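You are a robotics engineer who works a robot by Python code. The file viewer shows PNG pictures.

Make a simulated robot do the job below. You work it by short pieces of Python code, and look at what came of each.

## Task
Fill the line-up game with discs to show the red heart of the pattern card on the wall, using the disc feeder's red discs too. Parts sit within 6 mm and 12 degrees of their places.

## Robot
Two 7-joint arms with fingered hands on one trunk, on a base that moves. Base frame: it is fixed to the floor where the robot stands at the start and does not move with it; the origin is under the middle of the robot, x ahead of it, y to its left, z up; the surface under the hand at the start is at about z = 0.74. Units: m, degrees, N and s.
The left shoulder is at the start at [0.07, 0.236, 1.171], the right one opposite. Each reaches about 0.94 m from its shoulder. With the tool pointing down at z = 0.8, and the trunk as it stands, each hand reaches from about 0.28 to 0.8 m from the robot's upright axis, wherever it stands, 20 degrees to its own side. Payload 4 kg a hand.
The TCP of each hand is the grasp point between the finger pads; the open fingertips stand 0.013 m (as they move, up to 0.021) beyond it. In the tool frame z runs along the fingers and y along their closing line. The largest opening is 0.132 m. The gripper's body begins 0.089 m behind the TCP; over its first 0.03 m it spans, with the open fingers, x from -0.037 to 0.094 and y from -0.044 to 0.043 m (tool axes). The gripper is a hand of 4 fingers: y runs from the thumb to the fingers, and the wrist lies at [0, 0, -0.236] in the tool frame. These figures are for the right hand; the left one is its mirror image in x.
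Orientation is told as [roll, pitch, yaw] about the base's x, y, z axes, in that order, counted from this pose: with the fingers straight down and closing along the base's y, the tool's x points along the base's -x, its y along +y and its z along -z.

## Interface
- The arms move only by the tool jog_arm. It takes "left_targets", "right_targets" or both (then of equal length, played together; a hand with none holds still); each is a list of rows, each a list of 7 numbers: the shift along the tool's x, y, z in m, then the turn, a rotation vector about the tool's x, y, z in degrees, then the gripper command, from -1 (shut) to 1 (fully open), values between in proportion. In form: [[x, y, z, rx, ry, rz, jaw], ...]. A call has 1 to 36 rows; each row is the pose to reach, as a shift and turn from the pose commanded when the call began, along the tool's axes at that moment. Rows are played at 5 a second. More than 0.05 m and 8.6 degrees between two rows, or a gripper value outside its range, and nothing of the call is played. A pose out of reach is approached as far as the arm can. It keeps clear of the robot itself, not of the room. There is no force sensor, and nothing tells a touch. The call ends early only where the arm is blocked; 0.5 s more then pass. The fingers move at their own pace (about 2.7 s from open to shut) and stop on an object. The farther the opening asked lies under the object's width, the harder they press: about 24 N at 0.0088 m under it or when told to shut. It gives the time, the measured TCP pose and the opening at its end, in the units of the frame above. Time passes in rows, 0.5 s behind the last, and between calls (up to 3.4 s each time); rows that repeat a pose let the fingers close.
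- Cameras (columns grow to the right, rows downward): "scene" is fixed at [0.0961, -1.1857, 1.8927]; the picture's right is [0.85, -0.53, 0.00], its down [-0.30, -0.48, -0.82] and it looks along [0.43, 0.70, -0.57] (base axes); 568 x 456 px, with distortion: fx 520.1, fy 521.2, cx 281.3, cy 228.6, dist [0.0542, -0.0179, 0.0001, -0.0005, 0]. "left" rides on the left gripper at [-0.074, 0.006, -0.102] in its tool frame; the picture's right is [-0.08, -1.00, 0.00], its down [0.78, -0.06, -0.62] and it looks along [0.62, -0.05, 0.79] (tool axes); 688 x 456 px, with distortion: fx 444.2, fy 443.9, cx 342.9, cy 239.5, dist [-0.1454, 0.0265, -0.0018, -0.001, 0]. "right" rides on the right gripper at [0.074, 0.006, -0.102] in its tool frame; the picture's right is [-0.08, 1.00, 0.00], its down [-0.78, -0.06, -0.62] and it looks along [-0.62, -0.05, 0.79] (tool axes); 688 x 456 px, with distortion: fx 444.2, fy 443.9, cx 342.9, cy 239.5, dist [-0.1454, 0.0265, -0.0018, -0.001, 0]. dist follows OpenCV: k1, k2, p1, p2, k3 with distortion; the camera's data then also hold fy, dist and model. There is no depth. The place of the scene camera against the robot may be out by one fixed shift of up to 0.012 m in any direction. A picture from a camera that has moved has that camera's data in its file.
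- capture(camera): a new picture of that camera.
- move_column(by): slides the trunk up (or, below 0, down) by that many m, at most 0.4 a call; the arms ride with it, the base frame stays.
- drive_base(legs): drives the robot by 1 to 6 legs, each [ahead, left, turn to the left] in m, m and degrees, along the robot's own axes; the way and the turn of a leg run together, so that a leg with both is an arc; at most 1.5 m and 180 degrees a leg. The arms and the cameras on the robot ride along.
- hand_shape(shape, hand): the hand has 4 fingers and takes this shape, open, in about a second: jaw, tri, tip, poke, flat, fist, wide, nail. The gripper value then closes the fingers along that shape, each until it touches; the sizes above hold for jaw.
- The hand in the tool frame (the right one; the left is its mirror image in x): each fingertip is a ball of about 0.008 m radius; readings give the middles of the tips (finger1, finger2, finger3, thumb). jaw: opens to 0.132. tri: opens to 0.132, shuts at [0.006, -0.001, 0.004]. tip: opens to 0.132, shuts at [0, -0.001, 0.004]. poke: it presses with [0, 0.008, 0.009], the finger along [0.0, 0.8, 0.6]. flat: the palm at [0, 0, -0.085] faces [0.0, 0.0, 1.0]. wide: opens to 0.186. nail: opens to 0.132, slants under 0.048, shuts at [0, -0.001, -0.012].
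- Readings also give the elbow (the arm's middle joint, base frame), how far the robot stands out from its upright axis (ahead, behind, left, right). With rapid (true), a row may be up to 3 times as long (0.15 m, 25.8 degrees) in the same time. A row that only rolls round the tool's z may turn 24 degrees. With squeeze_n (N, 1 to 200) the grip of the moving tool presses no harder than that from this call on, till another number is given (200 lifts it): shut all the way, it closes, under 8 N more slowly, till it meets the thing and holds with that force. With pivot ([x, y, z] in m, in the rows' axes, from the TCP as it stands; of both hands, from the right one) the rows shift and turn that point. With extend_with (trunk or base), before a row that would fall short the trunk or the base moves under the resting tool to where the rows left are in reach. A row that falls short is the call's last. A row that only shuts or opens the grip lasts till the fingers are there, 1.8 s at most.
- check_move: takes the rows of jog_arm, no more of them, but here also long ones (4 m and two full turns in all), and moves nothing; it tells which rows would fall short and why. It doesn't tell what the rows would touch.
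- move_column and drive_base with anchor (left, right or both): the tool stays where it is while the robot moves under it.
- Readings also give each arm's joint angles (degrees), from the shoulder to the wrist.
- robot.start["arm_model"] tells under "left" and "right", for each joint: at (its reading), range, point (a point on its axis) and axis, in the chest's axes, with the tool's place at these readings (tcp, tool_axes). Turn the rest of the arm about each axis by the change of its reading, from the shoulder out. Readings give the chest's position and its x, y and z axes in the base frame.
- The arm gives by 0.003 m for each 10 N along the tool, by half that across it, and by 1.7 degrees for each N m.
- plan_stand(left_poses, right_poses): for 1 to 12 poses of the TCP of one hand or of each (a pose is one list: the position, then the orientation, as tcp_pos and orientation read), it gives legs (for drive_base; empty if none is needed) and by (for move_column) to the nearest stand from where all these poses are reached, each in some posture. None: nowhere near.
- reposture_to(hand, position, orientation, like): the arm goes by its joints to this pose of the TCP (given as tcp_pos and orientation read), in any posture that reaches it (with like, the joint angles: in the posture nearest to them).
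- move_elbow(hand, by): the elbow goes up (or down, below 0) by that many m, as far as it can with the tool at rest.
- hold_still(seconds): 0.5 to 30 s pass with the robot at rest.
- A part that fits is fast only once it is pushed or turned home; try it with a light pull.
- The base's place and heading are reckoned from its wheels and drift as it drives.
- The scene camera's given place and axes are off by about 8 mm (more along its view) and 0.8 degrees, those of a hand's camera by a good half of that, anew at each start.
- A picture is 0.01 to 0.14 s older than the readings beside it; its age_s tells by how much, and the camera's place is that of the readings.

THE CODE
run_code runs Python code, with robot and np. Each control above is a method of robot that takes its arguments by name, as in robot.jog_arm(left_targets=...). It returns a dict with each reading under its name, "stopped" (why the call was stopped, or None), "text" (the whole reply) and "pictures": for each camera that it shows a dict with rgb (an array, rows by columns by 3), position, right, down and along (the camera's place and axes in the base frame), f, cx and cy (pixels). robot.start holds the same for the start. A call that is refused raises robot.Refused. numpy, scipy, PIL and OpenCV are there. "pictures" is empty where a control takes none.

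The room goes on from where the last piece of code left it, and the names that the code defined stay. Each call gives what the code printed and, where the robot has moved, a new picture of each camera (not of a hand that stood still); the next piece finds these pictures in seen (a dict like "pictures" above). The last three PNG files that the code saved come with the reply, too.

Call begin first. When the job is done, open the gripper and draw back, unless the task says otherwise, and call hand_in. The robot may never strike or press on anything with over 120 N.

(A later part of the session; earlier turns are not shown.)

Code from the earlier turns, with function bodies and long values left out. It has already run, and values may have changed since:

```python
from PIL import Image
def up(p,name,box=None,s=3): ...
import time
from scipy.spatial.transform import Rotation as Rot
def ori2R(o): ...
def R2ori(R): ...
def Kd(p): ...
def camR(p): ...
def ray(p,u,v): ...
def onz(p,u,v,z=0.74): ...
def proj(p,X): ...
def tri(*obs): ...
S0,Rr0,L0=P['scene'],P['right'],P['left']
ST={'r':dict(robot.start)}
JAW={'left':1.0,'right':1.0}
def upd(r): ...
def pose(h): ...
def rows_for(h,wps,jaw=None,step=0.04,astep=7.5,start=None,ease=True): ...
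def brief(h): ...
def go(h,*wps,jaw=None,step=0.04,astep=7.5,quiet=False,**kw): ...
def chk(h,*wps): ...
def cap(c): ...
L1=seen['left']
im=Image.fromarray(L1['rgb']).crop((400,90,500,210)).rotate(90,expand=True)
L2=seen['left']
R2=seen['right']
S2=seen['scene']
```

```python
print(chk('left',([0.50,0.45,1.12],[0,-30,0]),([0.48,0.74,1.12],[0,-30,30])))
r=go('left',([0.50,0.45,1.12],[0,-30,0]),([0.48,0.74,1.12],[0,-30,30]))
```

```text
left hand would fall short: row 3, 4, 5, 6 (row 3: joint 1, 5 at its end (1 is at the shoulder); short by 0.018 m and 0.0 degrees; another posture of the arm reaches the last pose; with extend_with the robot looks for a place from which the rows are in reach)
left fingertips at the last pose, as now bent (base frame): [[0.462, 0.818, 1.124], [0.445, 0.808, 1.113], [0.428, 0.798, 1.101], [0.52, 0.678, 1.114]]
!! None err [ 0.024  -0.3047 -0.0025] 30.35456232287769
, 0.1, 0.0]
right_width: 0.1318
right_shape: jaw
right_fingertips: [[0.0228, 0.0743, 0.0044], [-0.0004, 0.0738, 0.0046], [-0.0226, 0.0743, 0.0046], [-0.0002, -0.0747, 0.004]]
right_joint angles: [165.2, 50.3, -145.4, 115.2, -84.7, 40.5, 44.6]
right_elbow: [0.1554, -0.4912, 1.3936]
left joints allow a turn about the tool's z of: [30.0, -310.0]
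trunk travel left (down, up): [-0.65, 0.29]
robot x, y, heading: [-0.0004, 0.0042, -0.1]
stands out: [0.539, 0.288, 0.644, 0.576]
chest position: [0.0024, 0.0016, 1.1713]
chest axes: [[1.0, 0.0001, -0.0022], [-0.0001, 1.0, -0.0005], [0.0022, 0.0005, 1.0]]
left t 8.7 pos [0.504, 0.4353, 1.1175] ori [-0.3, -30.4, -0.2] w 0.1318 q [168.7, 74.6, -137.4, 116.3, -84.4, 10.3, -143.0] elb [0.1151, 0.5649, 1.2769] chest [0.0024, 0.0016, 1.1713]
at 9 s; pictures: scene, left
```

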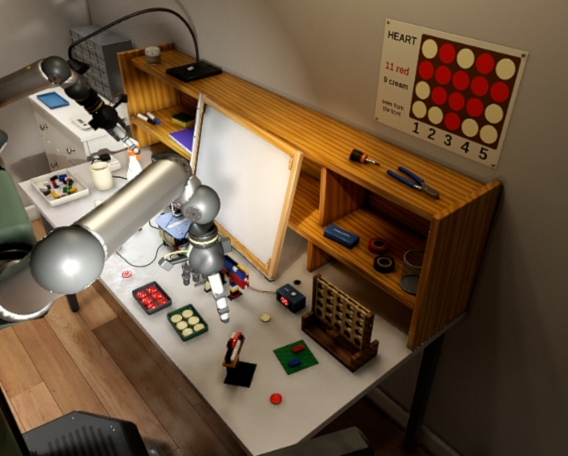

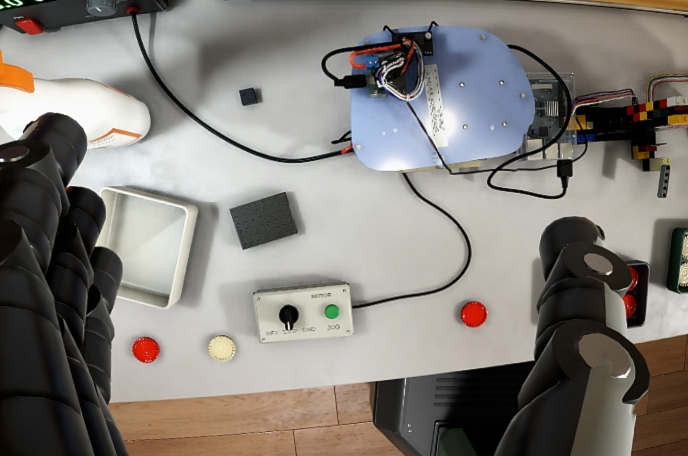

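```python
from scipy.optimize import least_squares
AM=robot.start['arm_model']
def chest():
    r=ST['r']; return np.array(r['chest position']),np.array(r['chest axes']).T
def fk(h,q,ch=None,pts=False):
    m=AM[h]; Rr=np.eye(3); t=np.zeros(3); P=[]
    for i in range(7):
        a=np.array(m['axis'][i]);a=a/np.linalg.norm(a); p=np.array(m['point'][i])
        P.append(Rr@p+t)
        Ri=Rot.from_rotvec(a*np.radians(q[i]-m['at'][i])).as_matrix()
        t=t+Rr@(p-Ri@p); Rr=Rr@Ri
    c,C=chest() if ch is None else ch
    pos=c+C@(Rr@np.array(m['tcp'])+t); R=C@Rr@np.array(m['tool_axes']).T
    if pts: return pos,R,np.array([c+C@p for p in P])
    return pos,R
for h in ('left','right'):
    p,R,PP=fk(h,ST['r'][h+'_joint angles'],pts=True); print(p,R2ori(R),pose(h)[0],R2ori(pose(h)[1])); print(PP)
def ik(h,p,R,q0,ch=None,wc=0.002):
    lo,hi=np.array(AM[h]['range']).T; mid=(lo+hi)/2; half=(hi-lo)/2
    R=ori2R(R) if np.ndim(R)==1 else R
    def f(q):
        pp,RR=fk(h,q,ch)
        return np.r_[(pp-p)*10,Rot.from_matrix(RR@R.T).as_rotvec()*3,wc*10*((q-mid)/half)**3]
    s=least_squares(f,np.clip(q0,lo+1,hi-1),bounds=(lo,hi),max_nfev=60)
    e=f(s.x); return s.x,np.linalg.norm(e[:3])/10,np.degrees(np.linalg.norm(e[3:6])/3),np.min(np.minimum(s.x-lo,hi-s.x))
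def ikall(h,p,R,ch=None,n=12,show=True):
    lo,hi=np.array(AM[h]['range']).T; rng=np.random.default_rng(0); out=[]
    for i in range(n):
        q,ep,ea,mg=ik(h,np.array(p),R,rng.uniform(lo,hi),ch)
        if ep<0.003 and ea<1 and not any(np.abs(q-o[0]).max()<15 for o in out): out.append((q,mg))
    out.sort(key=lambda o:-o[1])
    if show:
        for q,mg in out:
            PP=fk(h,q,ch,True)[2]; print('  q',q.round(0),'margin',round(mg),'elbow',PP[3].round(2),'wrist',PP[5].round(2))
    return out
t=time.time()
print('left survey'); ikall('left',[0.42,0.8,1.12],[0,-30,30]); print(time.time()-t)
```

```text
[0.5004 0.4354 1.1188] [ -0.2056 -30.6761  -0.21  ] [0.504  0.4353 1.1175] [ -0.3 -30.4  -0.2]
[[0.0684 0.1635 1.1717]
 [0.0684 0.2368 1.1716]
 [0.0737 0.3373 1.1988]
 [0.1129 0.5661 1.2777]
 [0.333  0.4259 1.3843]
 [0.3798 0.4367 1.3222]
 [0.4078 0.4364 1.2749]]
[ 0.4165 -0.3597  1.0977] [-0.0227 -0.0233 -0.0468] [ 0.4212 -0.3614  1.0958] [-0.2  0.1  0. ]
[[ 0.0684 -0.161   1.1717]
 [ 0.0685 -0.2342  1.1717]
 [ 0.0854 -0.3144  1.2361]
 [ 0.1533 -0.49    1.3931]
 [ 0.3806 -0.3232  1.3938]
 [ 0.4164 -0.3596  1.3342]
 [ 0.4164 -0.3596  1.2792]]
left survey
  q [145.  29.  99.  71.  60.  26. -83.] margin 24 elbow [0.24 0.43 1.4 ] wrist [0.32 0.74 1.32]
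  q [   5.  133.  -36.   77.  -35.   37. -146.] margin 14 elbow [0.07 0.5  1.4 ] wrist [0.32 0.74 1.32]
1.0858736038208008
at 9 s; pictures: none, as the robot has not moved
```

```python
for w in [([0.56,0.50,1.15],[30,-30,0]),([0.55,0.55,1.15],[35,-30,10]),([0.55,0.55,1.15],[30,-40,-10])]:
    print(chk('left',w))
up(seen['scene'],'a.png',(0,60,220,260),5)
```

```text
every row is in reach
left fingertips at the last pose, as now bent (base frame): [[0.562, 0.566, 1.19], [0.542, 0.566, 1.178], [0.522, 0.566, 1.167], [0.58, 0.436, 1.114]]
left hand would fall short: row 2 (row 2: joint 3, 5 at its end (1 is at the shoulder); short by 0.058 m and 19.0 degrees; another posture of the arm reaches the last pose; with extend_with the robot looks for a place from which the rows are in reach)
left fingertips at the last pose, as now bent (base frame): [[0.538, 0.612, 1.195], [0.518, 0.609, 1.183], [0.499, 0.605, 1.172], [0.582, 0.495, 1.109]]
left hand would fall short: row 1 (row 1: joint 1, 5 at its end (1 is at the shoulder); short by 0.053 m and 12.0 degrees; another posture of the arm reaches the last pose; with extend_with the robot looks for a place from which the rows are in reach)
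left fingertips at the last pose, as now bent (base frame): [[0.556, 0.616, 1.19], [0.539, 0.619, 1.175], [0.522, 0.622, 1.16], [0.564, 0.482, 1.118]]
at 9 s; pictures: scene, a.png
```

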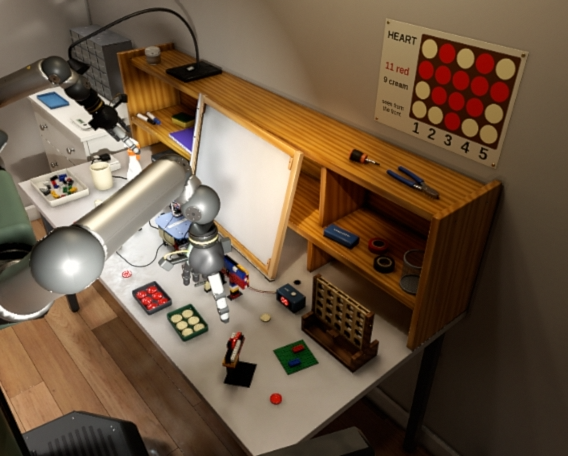

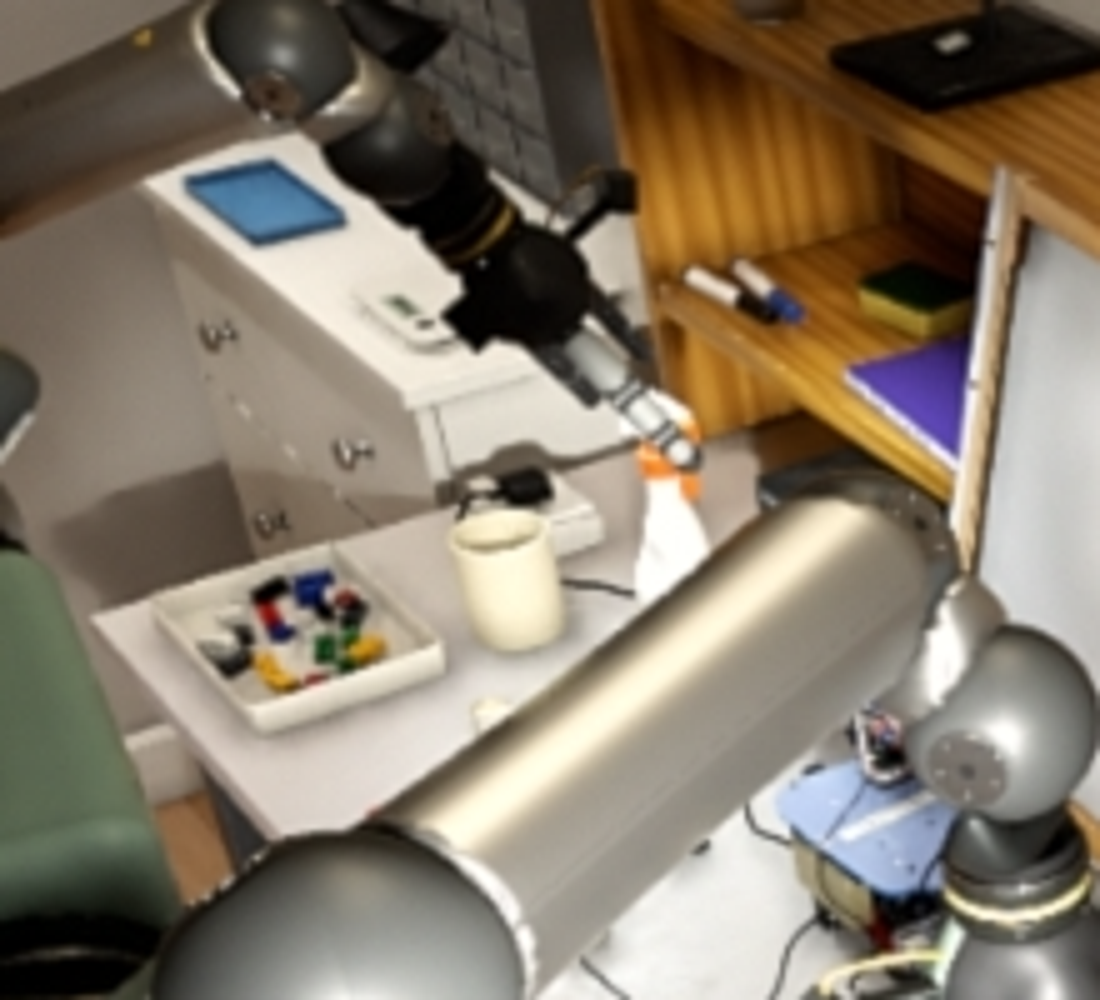

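```python
o,r_=ray(S2,78,67)
for y in (0.5,0.6,0.7,0.8,0.9): print(y,o+r_*(y-o[1])/r_[1])
for z in (1.1,1.15,1.2): print('lamp base',onz(S2,196,68,z),'hutch corner',onz(S2,443,226,z),onz(S2,501,181,z), onz(S2,118,55,z))
print('hutch foot',onz(S2,412,350),onz(S2,467,315),onz(S2,309,271))
print('bottle',onz(S2,134,182), 'cup',onz(S2,104,188),'brick tray',onz(S2,60,192),'desk corner',onz(S2,19,183))
up(S2,'a.png',(0,0,240,140),5)
```

```text
0.5 [0.4129 0.5    1.3892]
0.6 [0.4317 0.6    1.3593]
0.7 [0.4505 0.7    1.3294]
0.8 [0.4693 0.8    1.2996]
0.9 [0.4881 0.9    1.2697]
lamp base [1.0732 1.1708 1.1   ] hutch corner [ 1.0811 -0.4248  1.1   ] [ 1.4132 -0.3422  1.1   ] [0.8184 1.5646 1.1   ]
lamp base [1.0116 1.0222 1.15  ] hutch corner [ 1.019  -0.4728  1.15  ] [ 1.3301 -0.3954  1.15  ] [0.7728 1.3911 1.15  ]
lamp base [0.9499 0.8736 1.2   ] hutch corner [ 0.9569 -0.5208  1.2   ] [ 1.2471 -0.4486  1.2   ] [0.7273 1.2176 1.2   ]
hutch foot [ 0.9752 -0.4896  0.74  ] [ 1.2231 -0.4723  0.74  ] [ 0.9245 -0.0334  0.74  ]
bottle [0.6133 0.899  0.74  ] cup [0.4849 0.9152 0.74  ] brick tray [0.3155 0.9787 0.74  ] desk corner [0.1823 1.1518 0.74  ]
at 9 s; pictures: a.png
```

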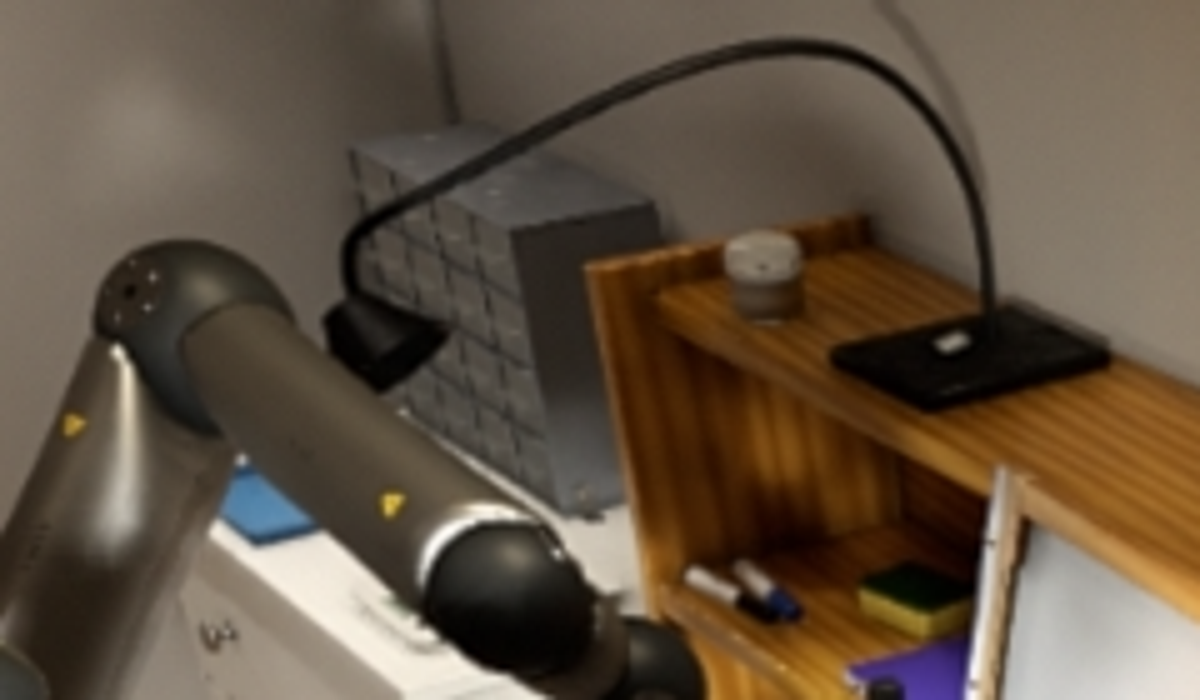

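```python
r=go('left',([0.56,0.48,1.15],[30,-30,0]))
```

```text
left t 10.8 pos [0.56, 0.4796, 1.1471] ori [30.2, -30.1, -0.1] w 0.1318 q [158.6, 47.1, -144.0, 108.7, -83.7, -2.2, -129.3] elb [0.1848, 0.4777, 1.3937] chest [0.0033, -0.0013, 1.1707]
at 11 s; pictures: scene, left
```

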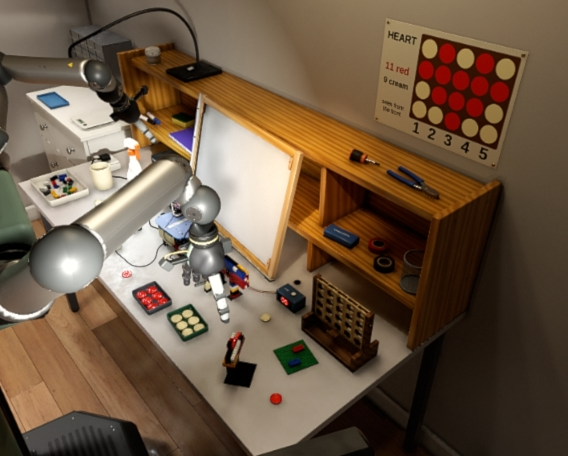

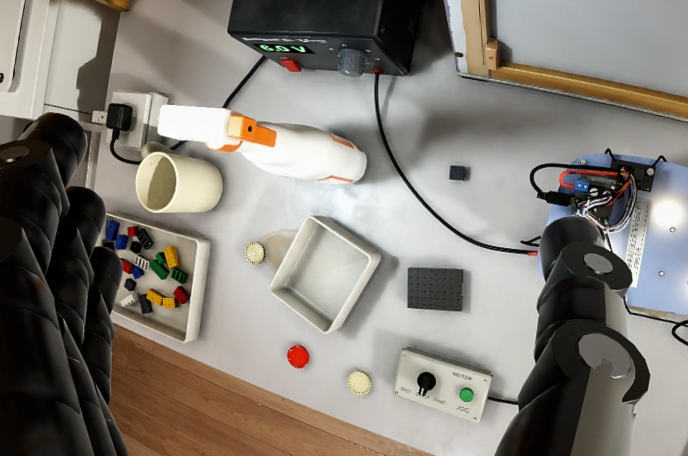

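```python
L3=seen['left']
print('cream3',onz(L3,255,252,0.746),'red',onz(L3,298,356,0.746),'cream',onz(L3,359,383,0.746))
print('tray corners',[onz(L3,u,v,0.77) for u,v in [(313,214),(382,255),(330,335),(270,286)]])
print('bottle top',tri((L3,240,128),(S0,131,146)), 'bottle base',onz(L3,345,160,0.76))
print('cup',onz(L3,205,187,0.745),onz(L3,157,182,0.83))
print('brick tray',onz(L3,210,238,0.76),onz(L3,190,342,0.76))
print('ctrl',[onz(L3,u,v,0.775) for u,v in [(403,349),(492,376),(480,422),(394,394)]])
print('desk edge',onz(L3,115,325),onz(L3,375,455),onz(L1,130,430),onz(L1,540,400),onz(L2,540,423),onz(R2,131,36),onz(R2,240,3),onz(R2,240,275))
up(L3,'a.png',(220,190,500,430),4)
```

```text
cream3 [0.4108 0.7518 0.746 ] red [0.3022 0.6404 0.746 ] cream [0.3095 0.548  0.746 ]
tray corners [array([0.4956, 0.6725, 0.77  ]), array([0.4813, 0.571 , 0.77  ]), array([0.3618, 0.599 , 0.77  ]), array([0.3849, 0.7002, 0.77  ])]
bottle top (array([0.5642, 0.6102, 1.0431]), [0.0093, 0.0093]) bottle base [0.5712 0.6586 0.76  ]
cup [0.4682 0.8681 0.745 ] [0.4666 0.8781 0.83  ]
brick tray [0.4052 0.8224 0.76  ] [0.2411 0.8091 0.76  ]
ctrl [array([0.3892, 0.5073, 0.775 ]), array([0.4049, 0.4049, 0.775 ]), array([0.3494, 0.3956, 0.775 ]), array([0.3328, 0.4972, 0.775 ])]
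desk edge [0.1732 0.9923 0.74  ] [0.2226 0.4937 0.74  ] [0.2292 0.6862 0.74  ] [0.2968 0.1617 0.74  ] [ 0.3492 -0.1656  0.74  ] [ 0.4269 -0.5784  0.74  ] [ 0.4097 -0.4607  0.74  ] [ 0.7566 -0.5348  0.74  ]
at 11 s; pictures: a.png
```

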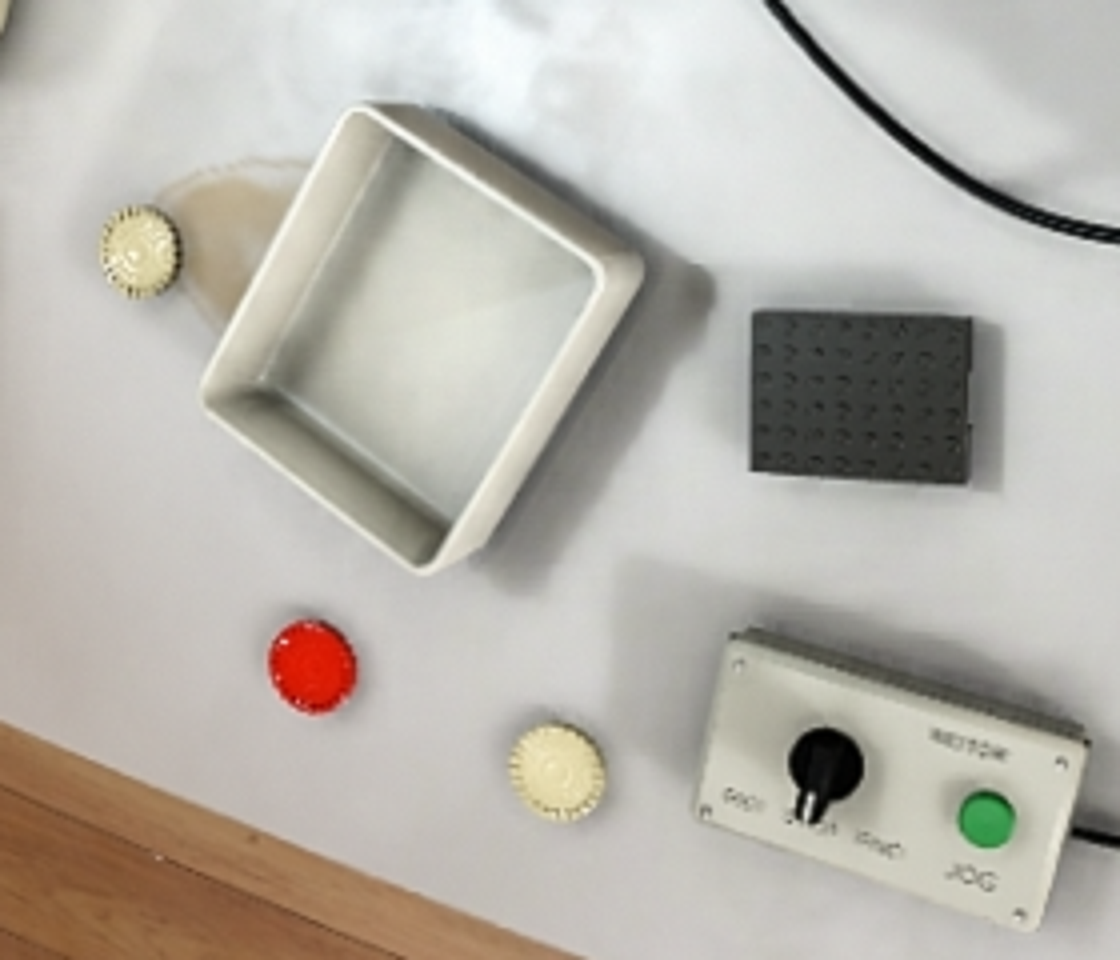

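```python
r=go('left',([0.54,0.38,1.15],[0,-30,0]),([0.52,0.2,1.12],[0,-38,0]))
def toolR(h,az,tilt,roll=0):
    # tool z: tilt deg from straight down toward azimuth az; camera on the far/upper side
    R=ori2R([0,0,0]) if h=='left' else ori2R([0,0,180])
    R=Rot.from_euler('z',az,degrees=True).as_matrix()@Rot.from_euler('y',-tilt,degrees=True).as_matrix()@R
    return R@Rot.from_euler('z',roll,degrees=True).as_matrix()
for nm,p,R in [('ins70',[0.8,-0.35,0.95],toolR('right',9,70)),('ins90',[0.8,-0.35,0.95],toolR('right',9,90)),('pick0',[0.45,-0.07,0.75],toolR('right',9,0)),('pick-20',[0.45,-0.07,0.75],toolR('right',9,-20)),('pick-20b',[0.45,-0.07,0.75],toolR('right',90,-20)),('pickred',[0.39,0.09,0.75],toolR('right',45,-20))]:
    print(nm); ikall('right',p,R,n=8)
```

```text
left t 13.8 pos [0.5218, 0.2012, 1.1215] ori [0.1, -37.9, 0.4] w 0.1318 q [150.7, 44.4, -117.7, 131.7, -71.2, 4.4, -95.5] elb [0.2129, 0.458, 1.3958] chest [0.0033, -0.0, 1.1696]
ins70
  q [106. -13. 130.  85.  42. -51. -77.] margin 10 elbow [ 0.41 -0.18  1.25] wrist [ 0.58 -0.38  1.03]
  q [ -63.  138.   20.   88.   18.  -22. -146.] margin 3 elbow [ 0.32 -0.46  1.26] wrist [ 0.58 -0.38  1.03]
  q [  95.   58. -118.   88.    1.  -19. -169.] margin 3 elbow [ 0.28 -0.52  1.17] wrist [ 0.58 -0.38  1.03]
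ins90
  q [ 22.  20.   6.  84. -22. -11. 111.] margin 43 elbow [ 0.22 -0.36  0.88] wrist [ 0.57 -0.39  0.95]
  q [101.  -7. 141.  83.  32. -73. -80.] margin 6 elbow [ 0.41 -0.21  1.21] wrist [ 0.57 -0.39  0.95]
  q [  91.   50. -138.   81.   43.  -24. -172.] margin 0 elbow [ 0.31 -0.49  1.15] wrist [ 0.57 -0.39  0.95]
pick0
  q [  97.   18. -119.  106.  -62.   -1. -102.] margin 22 elbow [ 0.41 -0.32  1.2 ] wrist [ 0.45 -0.07  0.99]
pick-20
  q [  98.    8. -126.   86.  -63.   29. -113.] margin 21 elbow [ 0.42 -0.26  1.2 ] wrist [ 0.53 -0.06  0.97]
pick-20b
  q [ 106.   -8. -134.   96.  -63.   14. -172.] margin 0 elbow [ 0.4  -0.17  1.24] wrist [0.45 0.01 0.97]
pickred
  q [  97.  -23. -125.   72.  -70.   32. -133.] margin 0 elbow [ 0.38 -0.08  1.19] wrist [0.45 0.15 0.97]
at 14 s; pictures: scene, left
```

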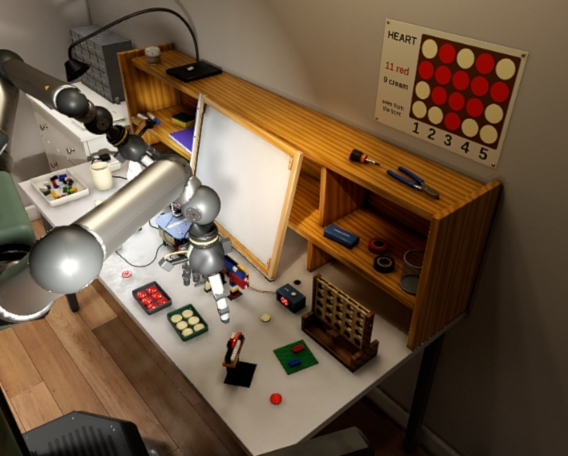

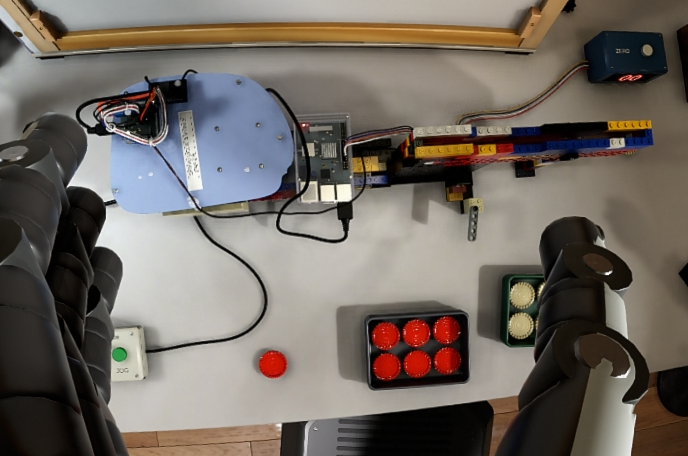

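```python
c0,C0=chest()
def follow(h,q0,poses,ch):
    q=np.array(q0,float);out=[]
    for p,R in poses:
        q,ep,ea,mg=ik(h,np.array(p),R,q,ch,wc=0.004); out.append((q.copy(),ep,ea,mg))
    return out
for dz in (0,0.1,0.2):
    ch=(c0+[0,0,dz],C0); print('dz',dz)
    poses=[([0.8,-0.35,0.95],toolR('right',9,70)),([0.7,-0.3,1.0],toolR('right',9,45)),([0.6,-0.2,1.0],toolR('right',9,15)),([0.5,-0.1,0.9],toolR('right',9,-10)),([0.45,-0.07,0.75],toolR('right',9,-20)),([0.39,0.09,0.75],toolR('right',9,-20))]
    for q0 in ([22,20,6,84,-22,-11,111],[95,58,-118,88,1,-19,-160],[106,-13,130,85,42,-51,-77]):
        for (q,ep,ea,mg) in follow('right',q0,poses,ch):
            print('  ',q.round(0),round(ep,3),round(ea,1),round(mg),fk('right',q,ch,True)[2][3].round(2))
        print()
```

```text
dz 0
   [ 31.  13.  17.  85. -41. -42. 111.] 0.0 0.0 36 [ 0.27 -0.32  0.9 ]
   [  39.    0.    6.  104.   38. -102.   40.] 0.0 0.0 13 [ 0.31 -0.24  0.92]
   [  33.   -3.   -2.  109.    0. -115.   84.] 0.062 12.2 0 [ 0.29 -0.22  0.9 ]
   [  18.   -6.  -15.  107.    0. -115.   98.] 0.107 20.6 0 [ 0.2  -0.19  0.85]
   [  13.   -9.  -18.   91.    0. -115.  101.] 0.073 11.2 0 [ 0.18 -0.17  0.84]
   [  14.  -21.  -32.   81.    0. -115.  119.] 0.06 7.3 0 [ 0.17 -0.1   0.87]

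   [  95.   58. -118.   88.    1.  -19. -169.] 0.0 0.0 3 [ 0.28 -0.52  1.17]
   [ 105.   59. -100.  103.  -53.  -17. -150.] 0.0 0.0 22 [ 0.27 -0.52  1.22]
   [ 128.   35. -122.  101.  -66.   16. -124.] 0.0 0.0 18 [ 0.32 -0.41  1.34]
   [ 119.   15. -126.   97.  -63.   34. -112.] 0.0 0.0 21 [ 0.38 -0.3   1.32]
   [  98.    8. -126.   86.  -63.   29. -113.] 0.0 0.0 21 [ 0.42 -0.26  1.2 ]
   [  94.  -12. -120.   78.  -63.   30.  -99.] 0.0 0.0 11 [ 0.4  -0.14  1.18]

   [106. -13. 130.  85.  42. -51. -77.] 0.0 0.0 10 [ 0.41 -0.18  1.25]
   [132. -18. 140. 104.  47. -14. -89.] 0.0 0.0 5 [ 0.34 -0.15  1.38]
   [140. -23. 147.  99.  52.  26. -76.] 0.02 4.0 0 [ 0.3  -0.12  1.4 ]
   [117. -23. 147.  69.  78.  48. -38.] 0.055 11.2 0 [ 0.37 -0.12  1.29]
   [ 87. -23. 144.  40.  84.  52. -15.] 0.052 10.7 0 [ 0.39 -0.12  1.13]
   [ 65. -23. 147.   2.  84.  55.   8.] 0.108 6.7 0 [ 0.35 -0.12  1.01]

dz 0.1
   [ 25.  15.  12.  77. -32. -29. 105.] 0.0 0.0 38 [ 0.24 -0.33  0.98]
   [ 36.  35.  -9.  97. -75. -50. 172.] 0.0 0.0 0 [ 0.26 -0.43  1.05]
   [  27.   -3.   -2.  107.    0. -115.   84.] 0.023 4.4 0 [ 0.26 -0.22  0.98]
   [  17.   -6.  -15.   98.    0. -115.   97.] 0.063 11.0 0 [ 0.2  -0.19  0.95]
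   [  15.   -9.  -17.   80.    0. -115.  100.] 0.015 1.7 0 [ 0.19 -0.17  0.95]
   [  18.  -17.  -41.   72.   25. -115.  100.] 0.0 0.0 0 [ 0.19 -0.12  0.97]

   [  85.   52. -123.   79.   15.  -18. -169.] 0.0 0.0 3 [ 0.3  -0.49  1.23]
   [  92.   60. -101.  102.  -41.  -23. -156.] 0.0 0.0 16 [ 0.27 -0.52  1.27]
   [ 114.   37. -119.  102.  -64.    3. -125.] 0.0 0.0 20 [ 0.34 -0.42  1.37]
   [ 105.   15. -125.   92.  -63.   23. -114.] 0.0 0.0 21 [ 0.4  -0.3   1.34]
   [  83.    5. -125.   72.  -64.   21. -121.] 0.0 0.0 20 [ 0.41 -0.24  1.21]
   [  79.  -15. -122.   62.  -66.   22. -110.] 0.0 0.0 8 [ 0.39 -0.12  1.19]

   [ 93. -12. 131.  77.  29. -56. -67.] 0.0 0.0 11 [ 0.41 -0.19  1.27]
   [120. -17. 141. 101.  44. -25. -89.] 0.0 0.0 6 [ 0.38 -0.15  1.42]
   [129. -23. 147. 100.  48.  15. -79.] 0.023 4.7 0 [ 0.34 -0.12  1.45]
   [106. -23. 147.  68.  67.  42. -46.] 0.054 11.3 0 [ 0.39 -0.12  1.33]
   [ 80. -23. 147.  45.  62.  48. -33.] 0.038 8.2 0 [ 0.39 -0.12  1.19]
   [ 60. -23. 147.   2.  83.  58.   8.] 0.042 8.3 0 [ 0.34 -0.12  1.08]

dz 0.2
   [ 24.  15.   8.  62. -25. -14.  99.] 0.0 0.0 38 [ 0.23 -0.33  1.08]
   [ 20.   5.  18.  93. -49. -65. 115.] 0.0 0.0 28 [ 0.22 -0.28  1.06]
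   [  22.    4.  -12.  102.   25. -109.   70.] 0.0 0.0 6 [ 0.23 -0.25  1.06]
   [  17.   -6.  -15.   89.    0. -115.   97.] 0.012 1.7 0 [ 0.2  -0.19  1.05]
   [  18.   -9.  -23.   61.   25. -102.   80.] 0.0 0.0 13 [ 0.2  -0.17  1.06]
   [ 17. -21. -31.  53.  10. -97. 107.] 0.0 0.0 2 [ 0.19 -0.1   1.07]

   [  72.   42. -126.   62.   26.  -15. -166.] 0.0 0.0 6 [ 0.33 -0.45  1.27]
   [  85.   56. -110.   96.  -24.  -25. -161.] 0.0 0.0 11 [ 0.28 -0.51  1.34]
   [  98.   38. -114.   97.  -61.   -8. -130.] 0.0 0.0 23 [ 0.36 -0.43  1.4 ]
   [  91.   14. -123.   82.  -63.   14. -120.] 0.0 0.0 21 [ 0.41 -0.29  1.36]
   [  68.   -2. -125.   48.  -64.   19. -133.] 0.0 0.0 20 [ 0.38 -0.2   1.23]
   [  63.  -23. -130.   36.  -63.   24. -122.] 0.002 0.5 0 [ 0.34 -0.08  1.21]

   [ 66. -17. 111.  64. -11. -56. -15.] 0.0 0.0 6 [ 0.38 -0.16  1.22]
   [105. -17. 140.  94.  39. -33. -84.] 0.0 0.0 6 [ 0.4  -0.15  1.44]
   [116. -23. 147.  96.  43.   5. -78.] 0.022 4.3 0 [ 0.37 -0.12  1.49]
   [ 93. -23. 147.  62.  56.  36. -50.] 0.046 9.5 0 [ 0.4  -0.12  1.36]
   [ 70. -23. 147.  41.  47.  43. -42.] 0.018 3.6 0 [ 0.37 -0.12  1.23]
   [ 51. -23. 144.   2.  61.  57. -11.] 0.026 5.1 0 [ 0.31 -0.12  1.14]
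at 14 s; pictures: none, as the robot has not moved
```

```python
wps=[([0.48,-0.30,1.08],[0,0,90]),([0.52,-0.28,1.06],[0,0,179.9])]
print(chk('right',*wps))
r=go('right',*wps,astep=8)
r=upd(robot.hand_shape(shape='tip',hand='right')); print(r['right_fingertips'],r['right_width'])
```

```text
every row is in reach
right fingertips at the last pose, as now bent (base frame): [[0.54, -0.354, 1.059], [0.517, -0.354, 1.059], [0.494, -0.354, 1.058], [0.517, -0.205, 1.06]]
!! None err [-0.0025  0.0006  0.0047] 0.37402560856101563
n: [-0.3, -0.1, 180.1]
right_width: 0.1318
right_shape: jaw
right_fingertips: [[0.0228, 0.0743, 0.0044], [-0.0004, 0.0738, 0.0046], [-0.0226, 0.0743, 0.0046], [-0.0002, -0.0747, 0.004]]
right_joint angles: [147.2, 35.1, -138.9, 102.1, -71.7, 40.9, -126.1]
right_elbow: [0.2514, -0.4179, 1.4043]
right joints allow a turn about the tool's z of: [300.0, -50.0]
trunk travel left (down, up): [-0.65, 0.29]
robot x, y, heading: [-0.0004, 0.0042, -0.1]
stands out: [0.618, 0.288, 0.537, 0.502]
chest position: [0.0034, 0.0004, 1.1708]
chest axes: [[1.0, 0.0, -0.0029], [0.0, 1.0, 0.0], [0.0029, 0.0, 1.0]]
right t 19.7 pos [0.5175, -0.2794, 1.0647] ori [-0.3, -0.1, 180.1] w 0.1318 q [147.2, 35.1, -138.9, 102.1, -71.7, 40.9, -126.1] elb [0.2514, -0.4179, 1.4043] chest [0.0034, 0.0004, 1.1708]
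[[0.0229, 0.0998, -0.0097], [-0.0004, 0.0738, 0.0046], [-0.023, 0.0995, -0.0092], [0.0009, -0.0758, 0.0047]] 0.1319
at 21 s; pictures: scene, right
```

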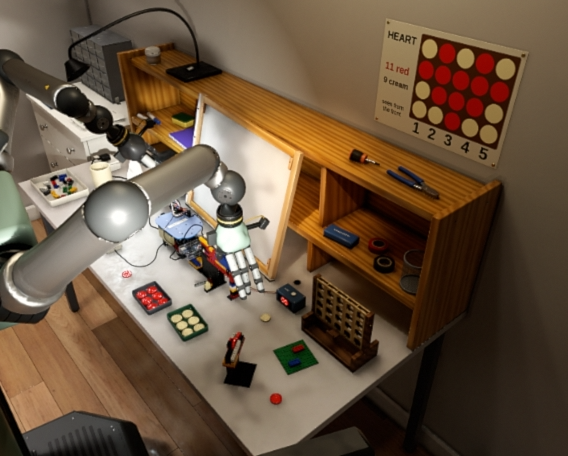

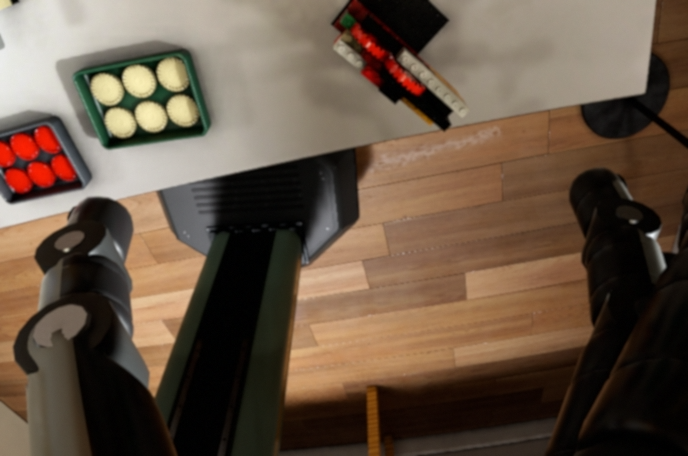

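```python
def jw(w): return float(np.clip(w/0.132*2-1,-1,1))
def grip(h,w,n=2,**kw):
    j=jw(w); r=upd(robot.jog_arm(**{h+'_targets':[[0,0,0,0,0,0,j]]*n},**kw)); JAW[h]=j
    print(h,'width',r[h+'_width'],'tips',r[h+'_fingertips'],r['stopped']); return r
r=go('right',([0.60,-0.30,1.03],toolR('right',9,45)),jaw=jw(0.04))
grip('right',0.04);
R3=cap('right'); up(R3,'a.png',None,2)
```

```text
right t 22.5 pos [0.6005, -0.3014, 1.0289] ori [-0.1, 45.1, -171.3] w 0.0474 q [133.8, 68.2, -124.5, 124.7, -54.8, -15.6, -136.4] elb [0.1944, -0.5485, 1.2659] chest [0.004, 0.0005, 1.1719]
right width 0.0418 tips [[0.0228, 0.098, -0.0091], [0.0002, 0.0287, 0.0048], [-0.0237, 0.1035, -0.0131], [0.0005, -0.0294, 0.0024]] None
at 23 s; pictures: scene, right, a.png
```

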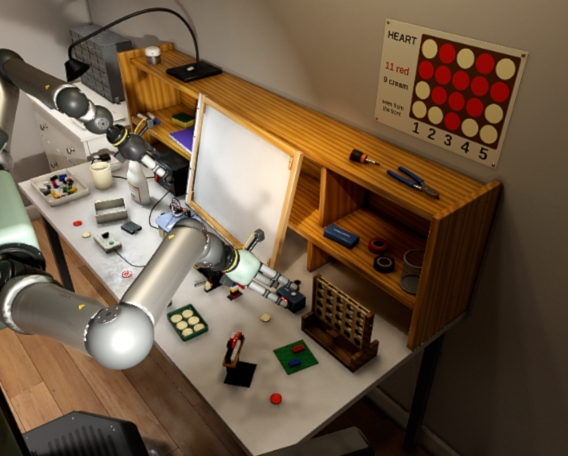

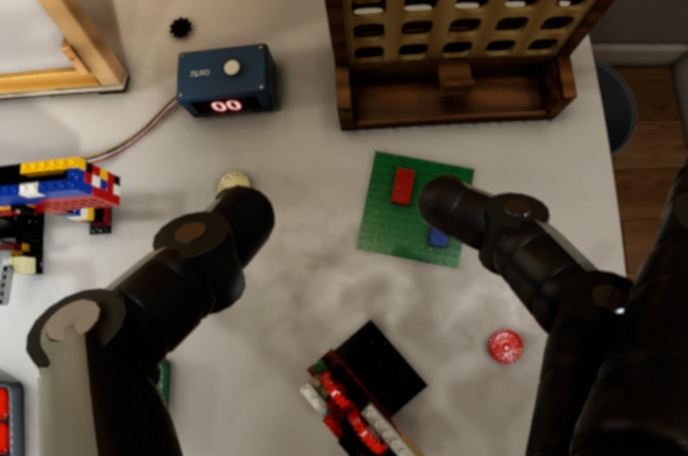

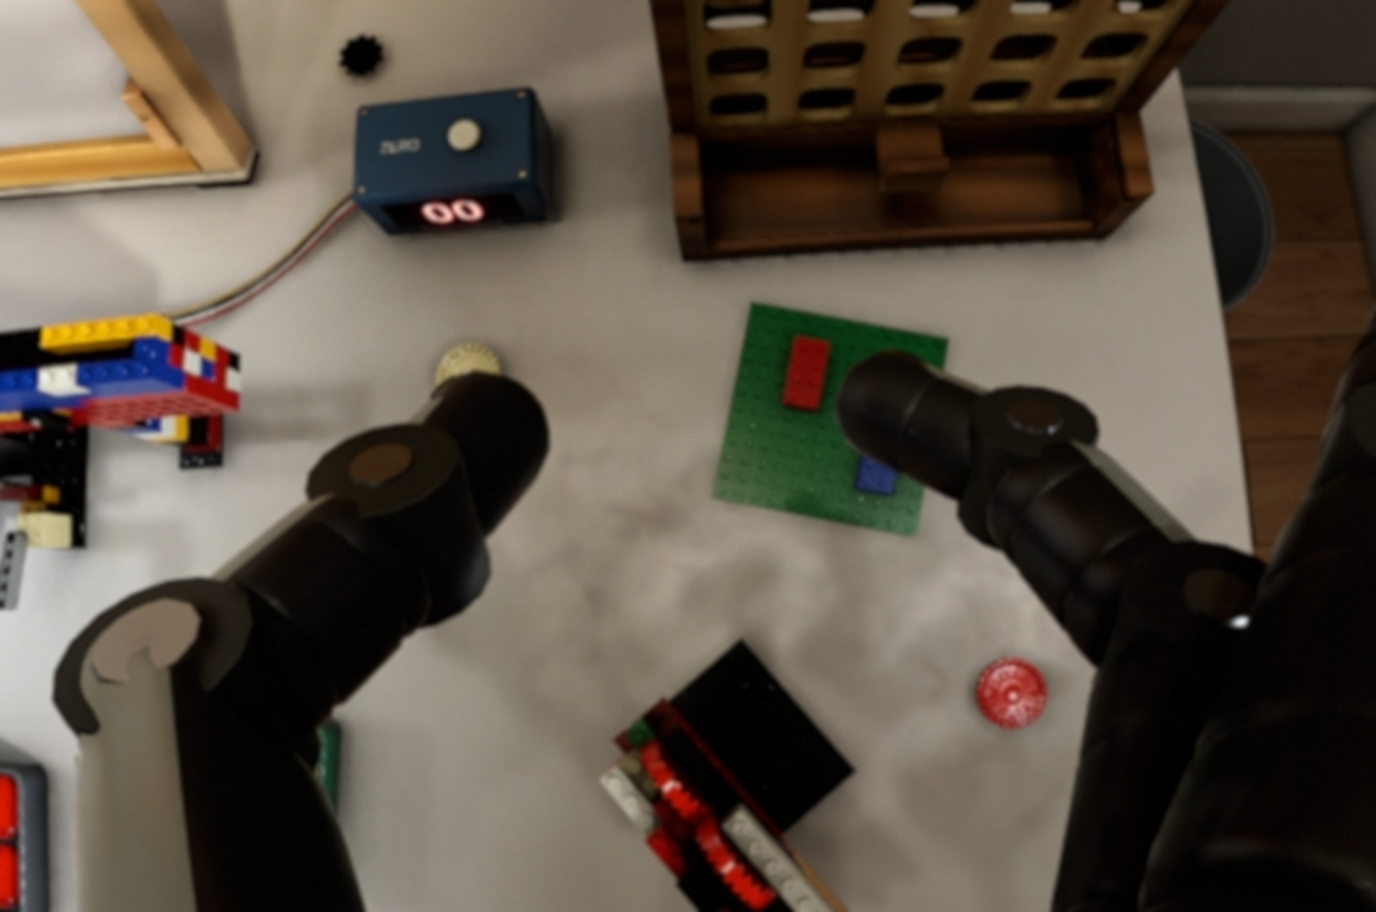

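```python
w=([0.70,-0.36,1.02],toolR('right',9,70))
print(chk('right',w))
r=go('right',w,jaw=jw(0.09))
grip('right',0.09,3);
R4=cap('right'); up(R4,'a.png',None,2)
```

```text
every row is in reach
right fingertips at the last pose, as now bent (base frame): [[0.715, -0.456, 1.047], [0.709, -0.386, 1.02], [0.696, -0.464, 1.005], [0.698, -0.329, 1.02]]
right t 25.4 pos [0.7009, -0.3568, 1.0202] ori [0.5, 70.2, -170.3] w 0.0893 q [115.1, 75.7, -126.8, 113.1, -8.4, -24.4, -170.0] elb [0.1772, -0.5658, 1.1989] chest [0.0046, -0.0005, 1.1675]
right width 0.0894 tips [[0.0228, 0.0971, -0.008], [-0.0002, 0.0532, 0.005], [-0.0237, 0.1035, -0.0131], [0.0003, -0.0544, 0.0044]] None
at 26 s; pictures: scene, right, a.png
```

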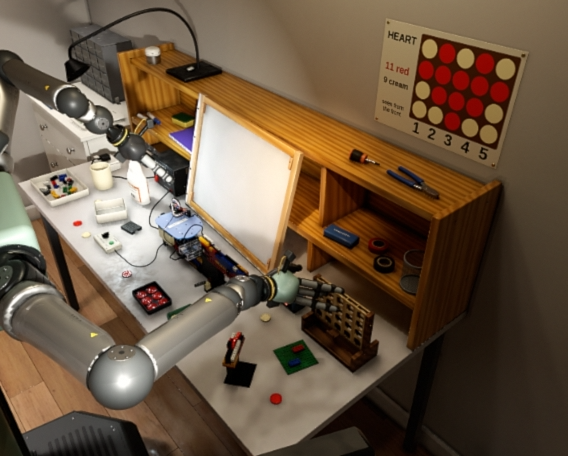

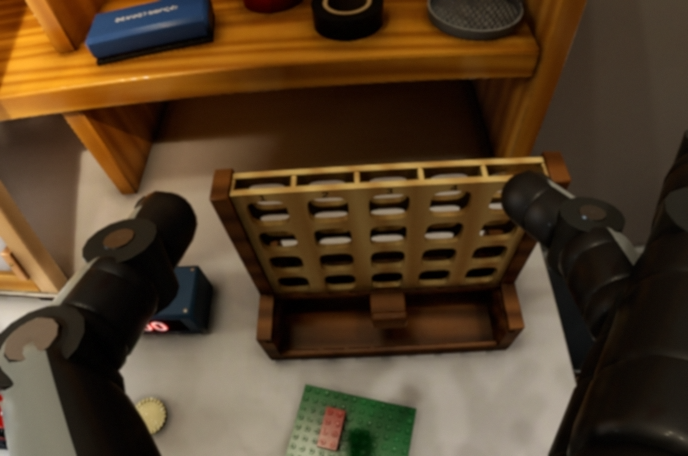

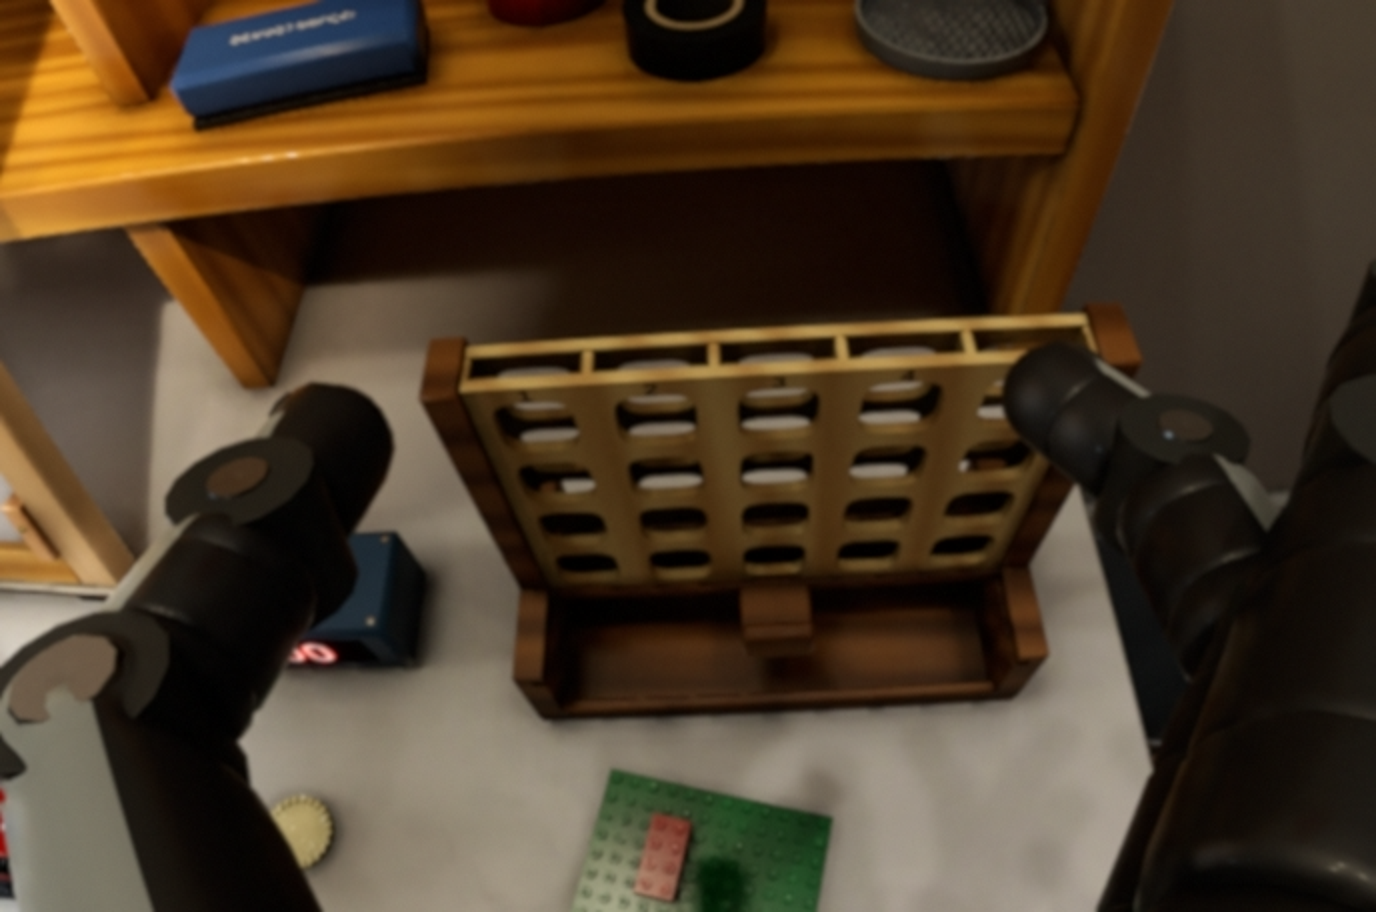

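```python
VIEWS={}
def view(h,name):
    p=cap(h); p=dict(p); p['tcp'],p['R']=pose(h); p['tips']=np.array(ST['r'][h+'_fingertips']); VIEWS[name]=p; return p
def refresh():
    return upd(robot.hold_still(seconds=0.5))
view('right','g1')
r=go('right',([0.79,-0.355,0.99],toolR('right',9,45)),jaw=jw(0.13)); refresh(); view('right','g2')
r=go('right',([0.75,-0.28,1.0],toolR('right',9,55))); refresh(); view('right','g3')
r=go('right',([0.77,-0.43,1.0],toolR('right',9,55))); refresh(); view('right','g4')
for n,f in (('g2','a'),('g3','b'),('g4','c')): up(VIEWS[n],f+'.png',None,2)
```

```text
right t 27.7 pos [0.7898, -0.3563, 0.9896] ori [0.0, 44.8, -171.2] w 0.1301 q [114.5, 49.0, -122.4, 80.2, -37.8, -0.5, -153.9] elb [0.3006, -0.4792, 1.2552] chest [0.0048, -0.0005, 1.1675]
right t 29.3 pos [0.7483, -0.2802, 1.0004] ori [0.3, 55.0, -170.9] w 0.1302 q [115.4, 54.2, -122.2, 101.5, -30.9, -20.6, -148.1] elb [0.2819, -0.5031, 1.2491] chest [0.0041, 0.0005, 1.1703]
right t 31.1 pos [0.7704, -0.43, 0.9999] ori [0.0, 55.1, -170.9] w 0.1302 q [114.0, 63.2, -122.9, 86.2, -26.0, -3.1, -164.1] elb [0.2406, -0.5326, 1.2281] chest [0.0038, -0.0004, 1.169]
at 32 s; pictures: scene, right, a.png, b.png, c.png
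```

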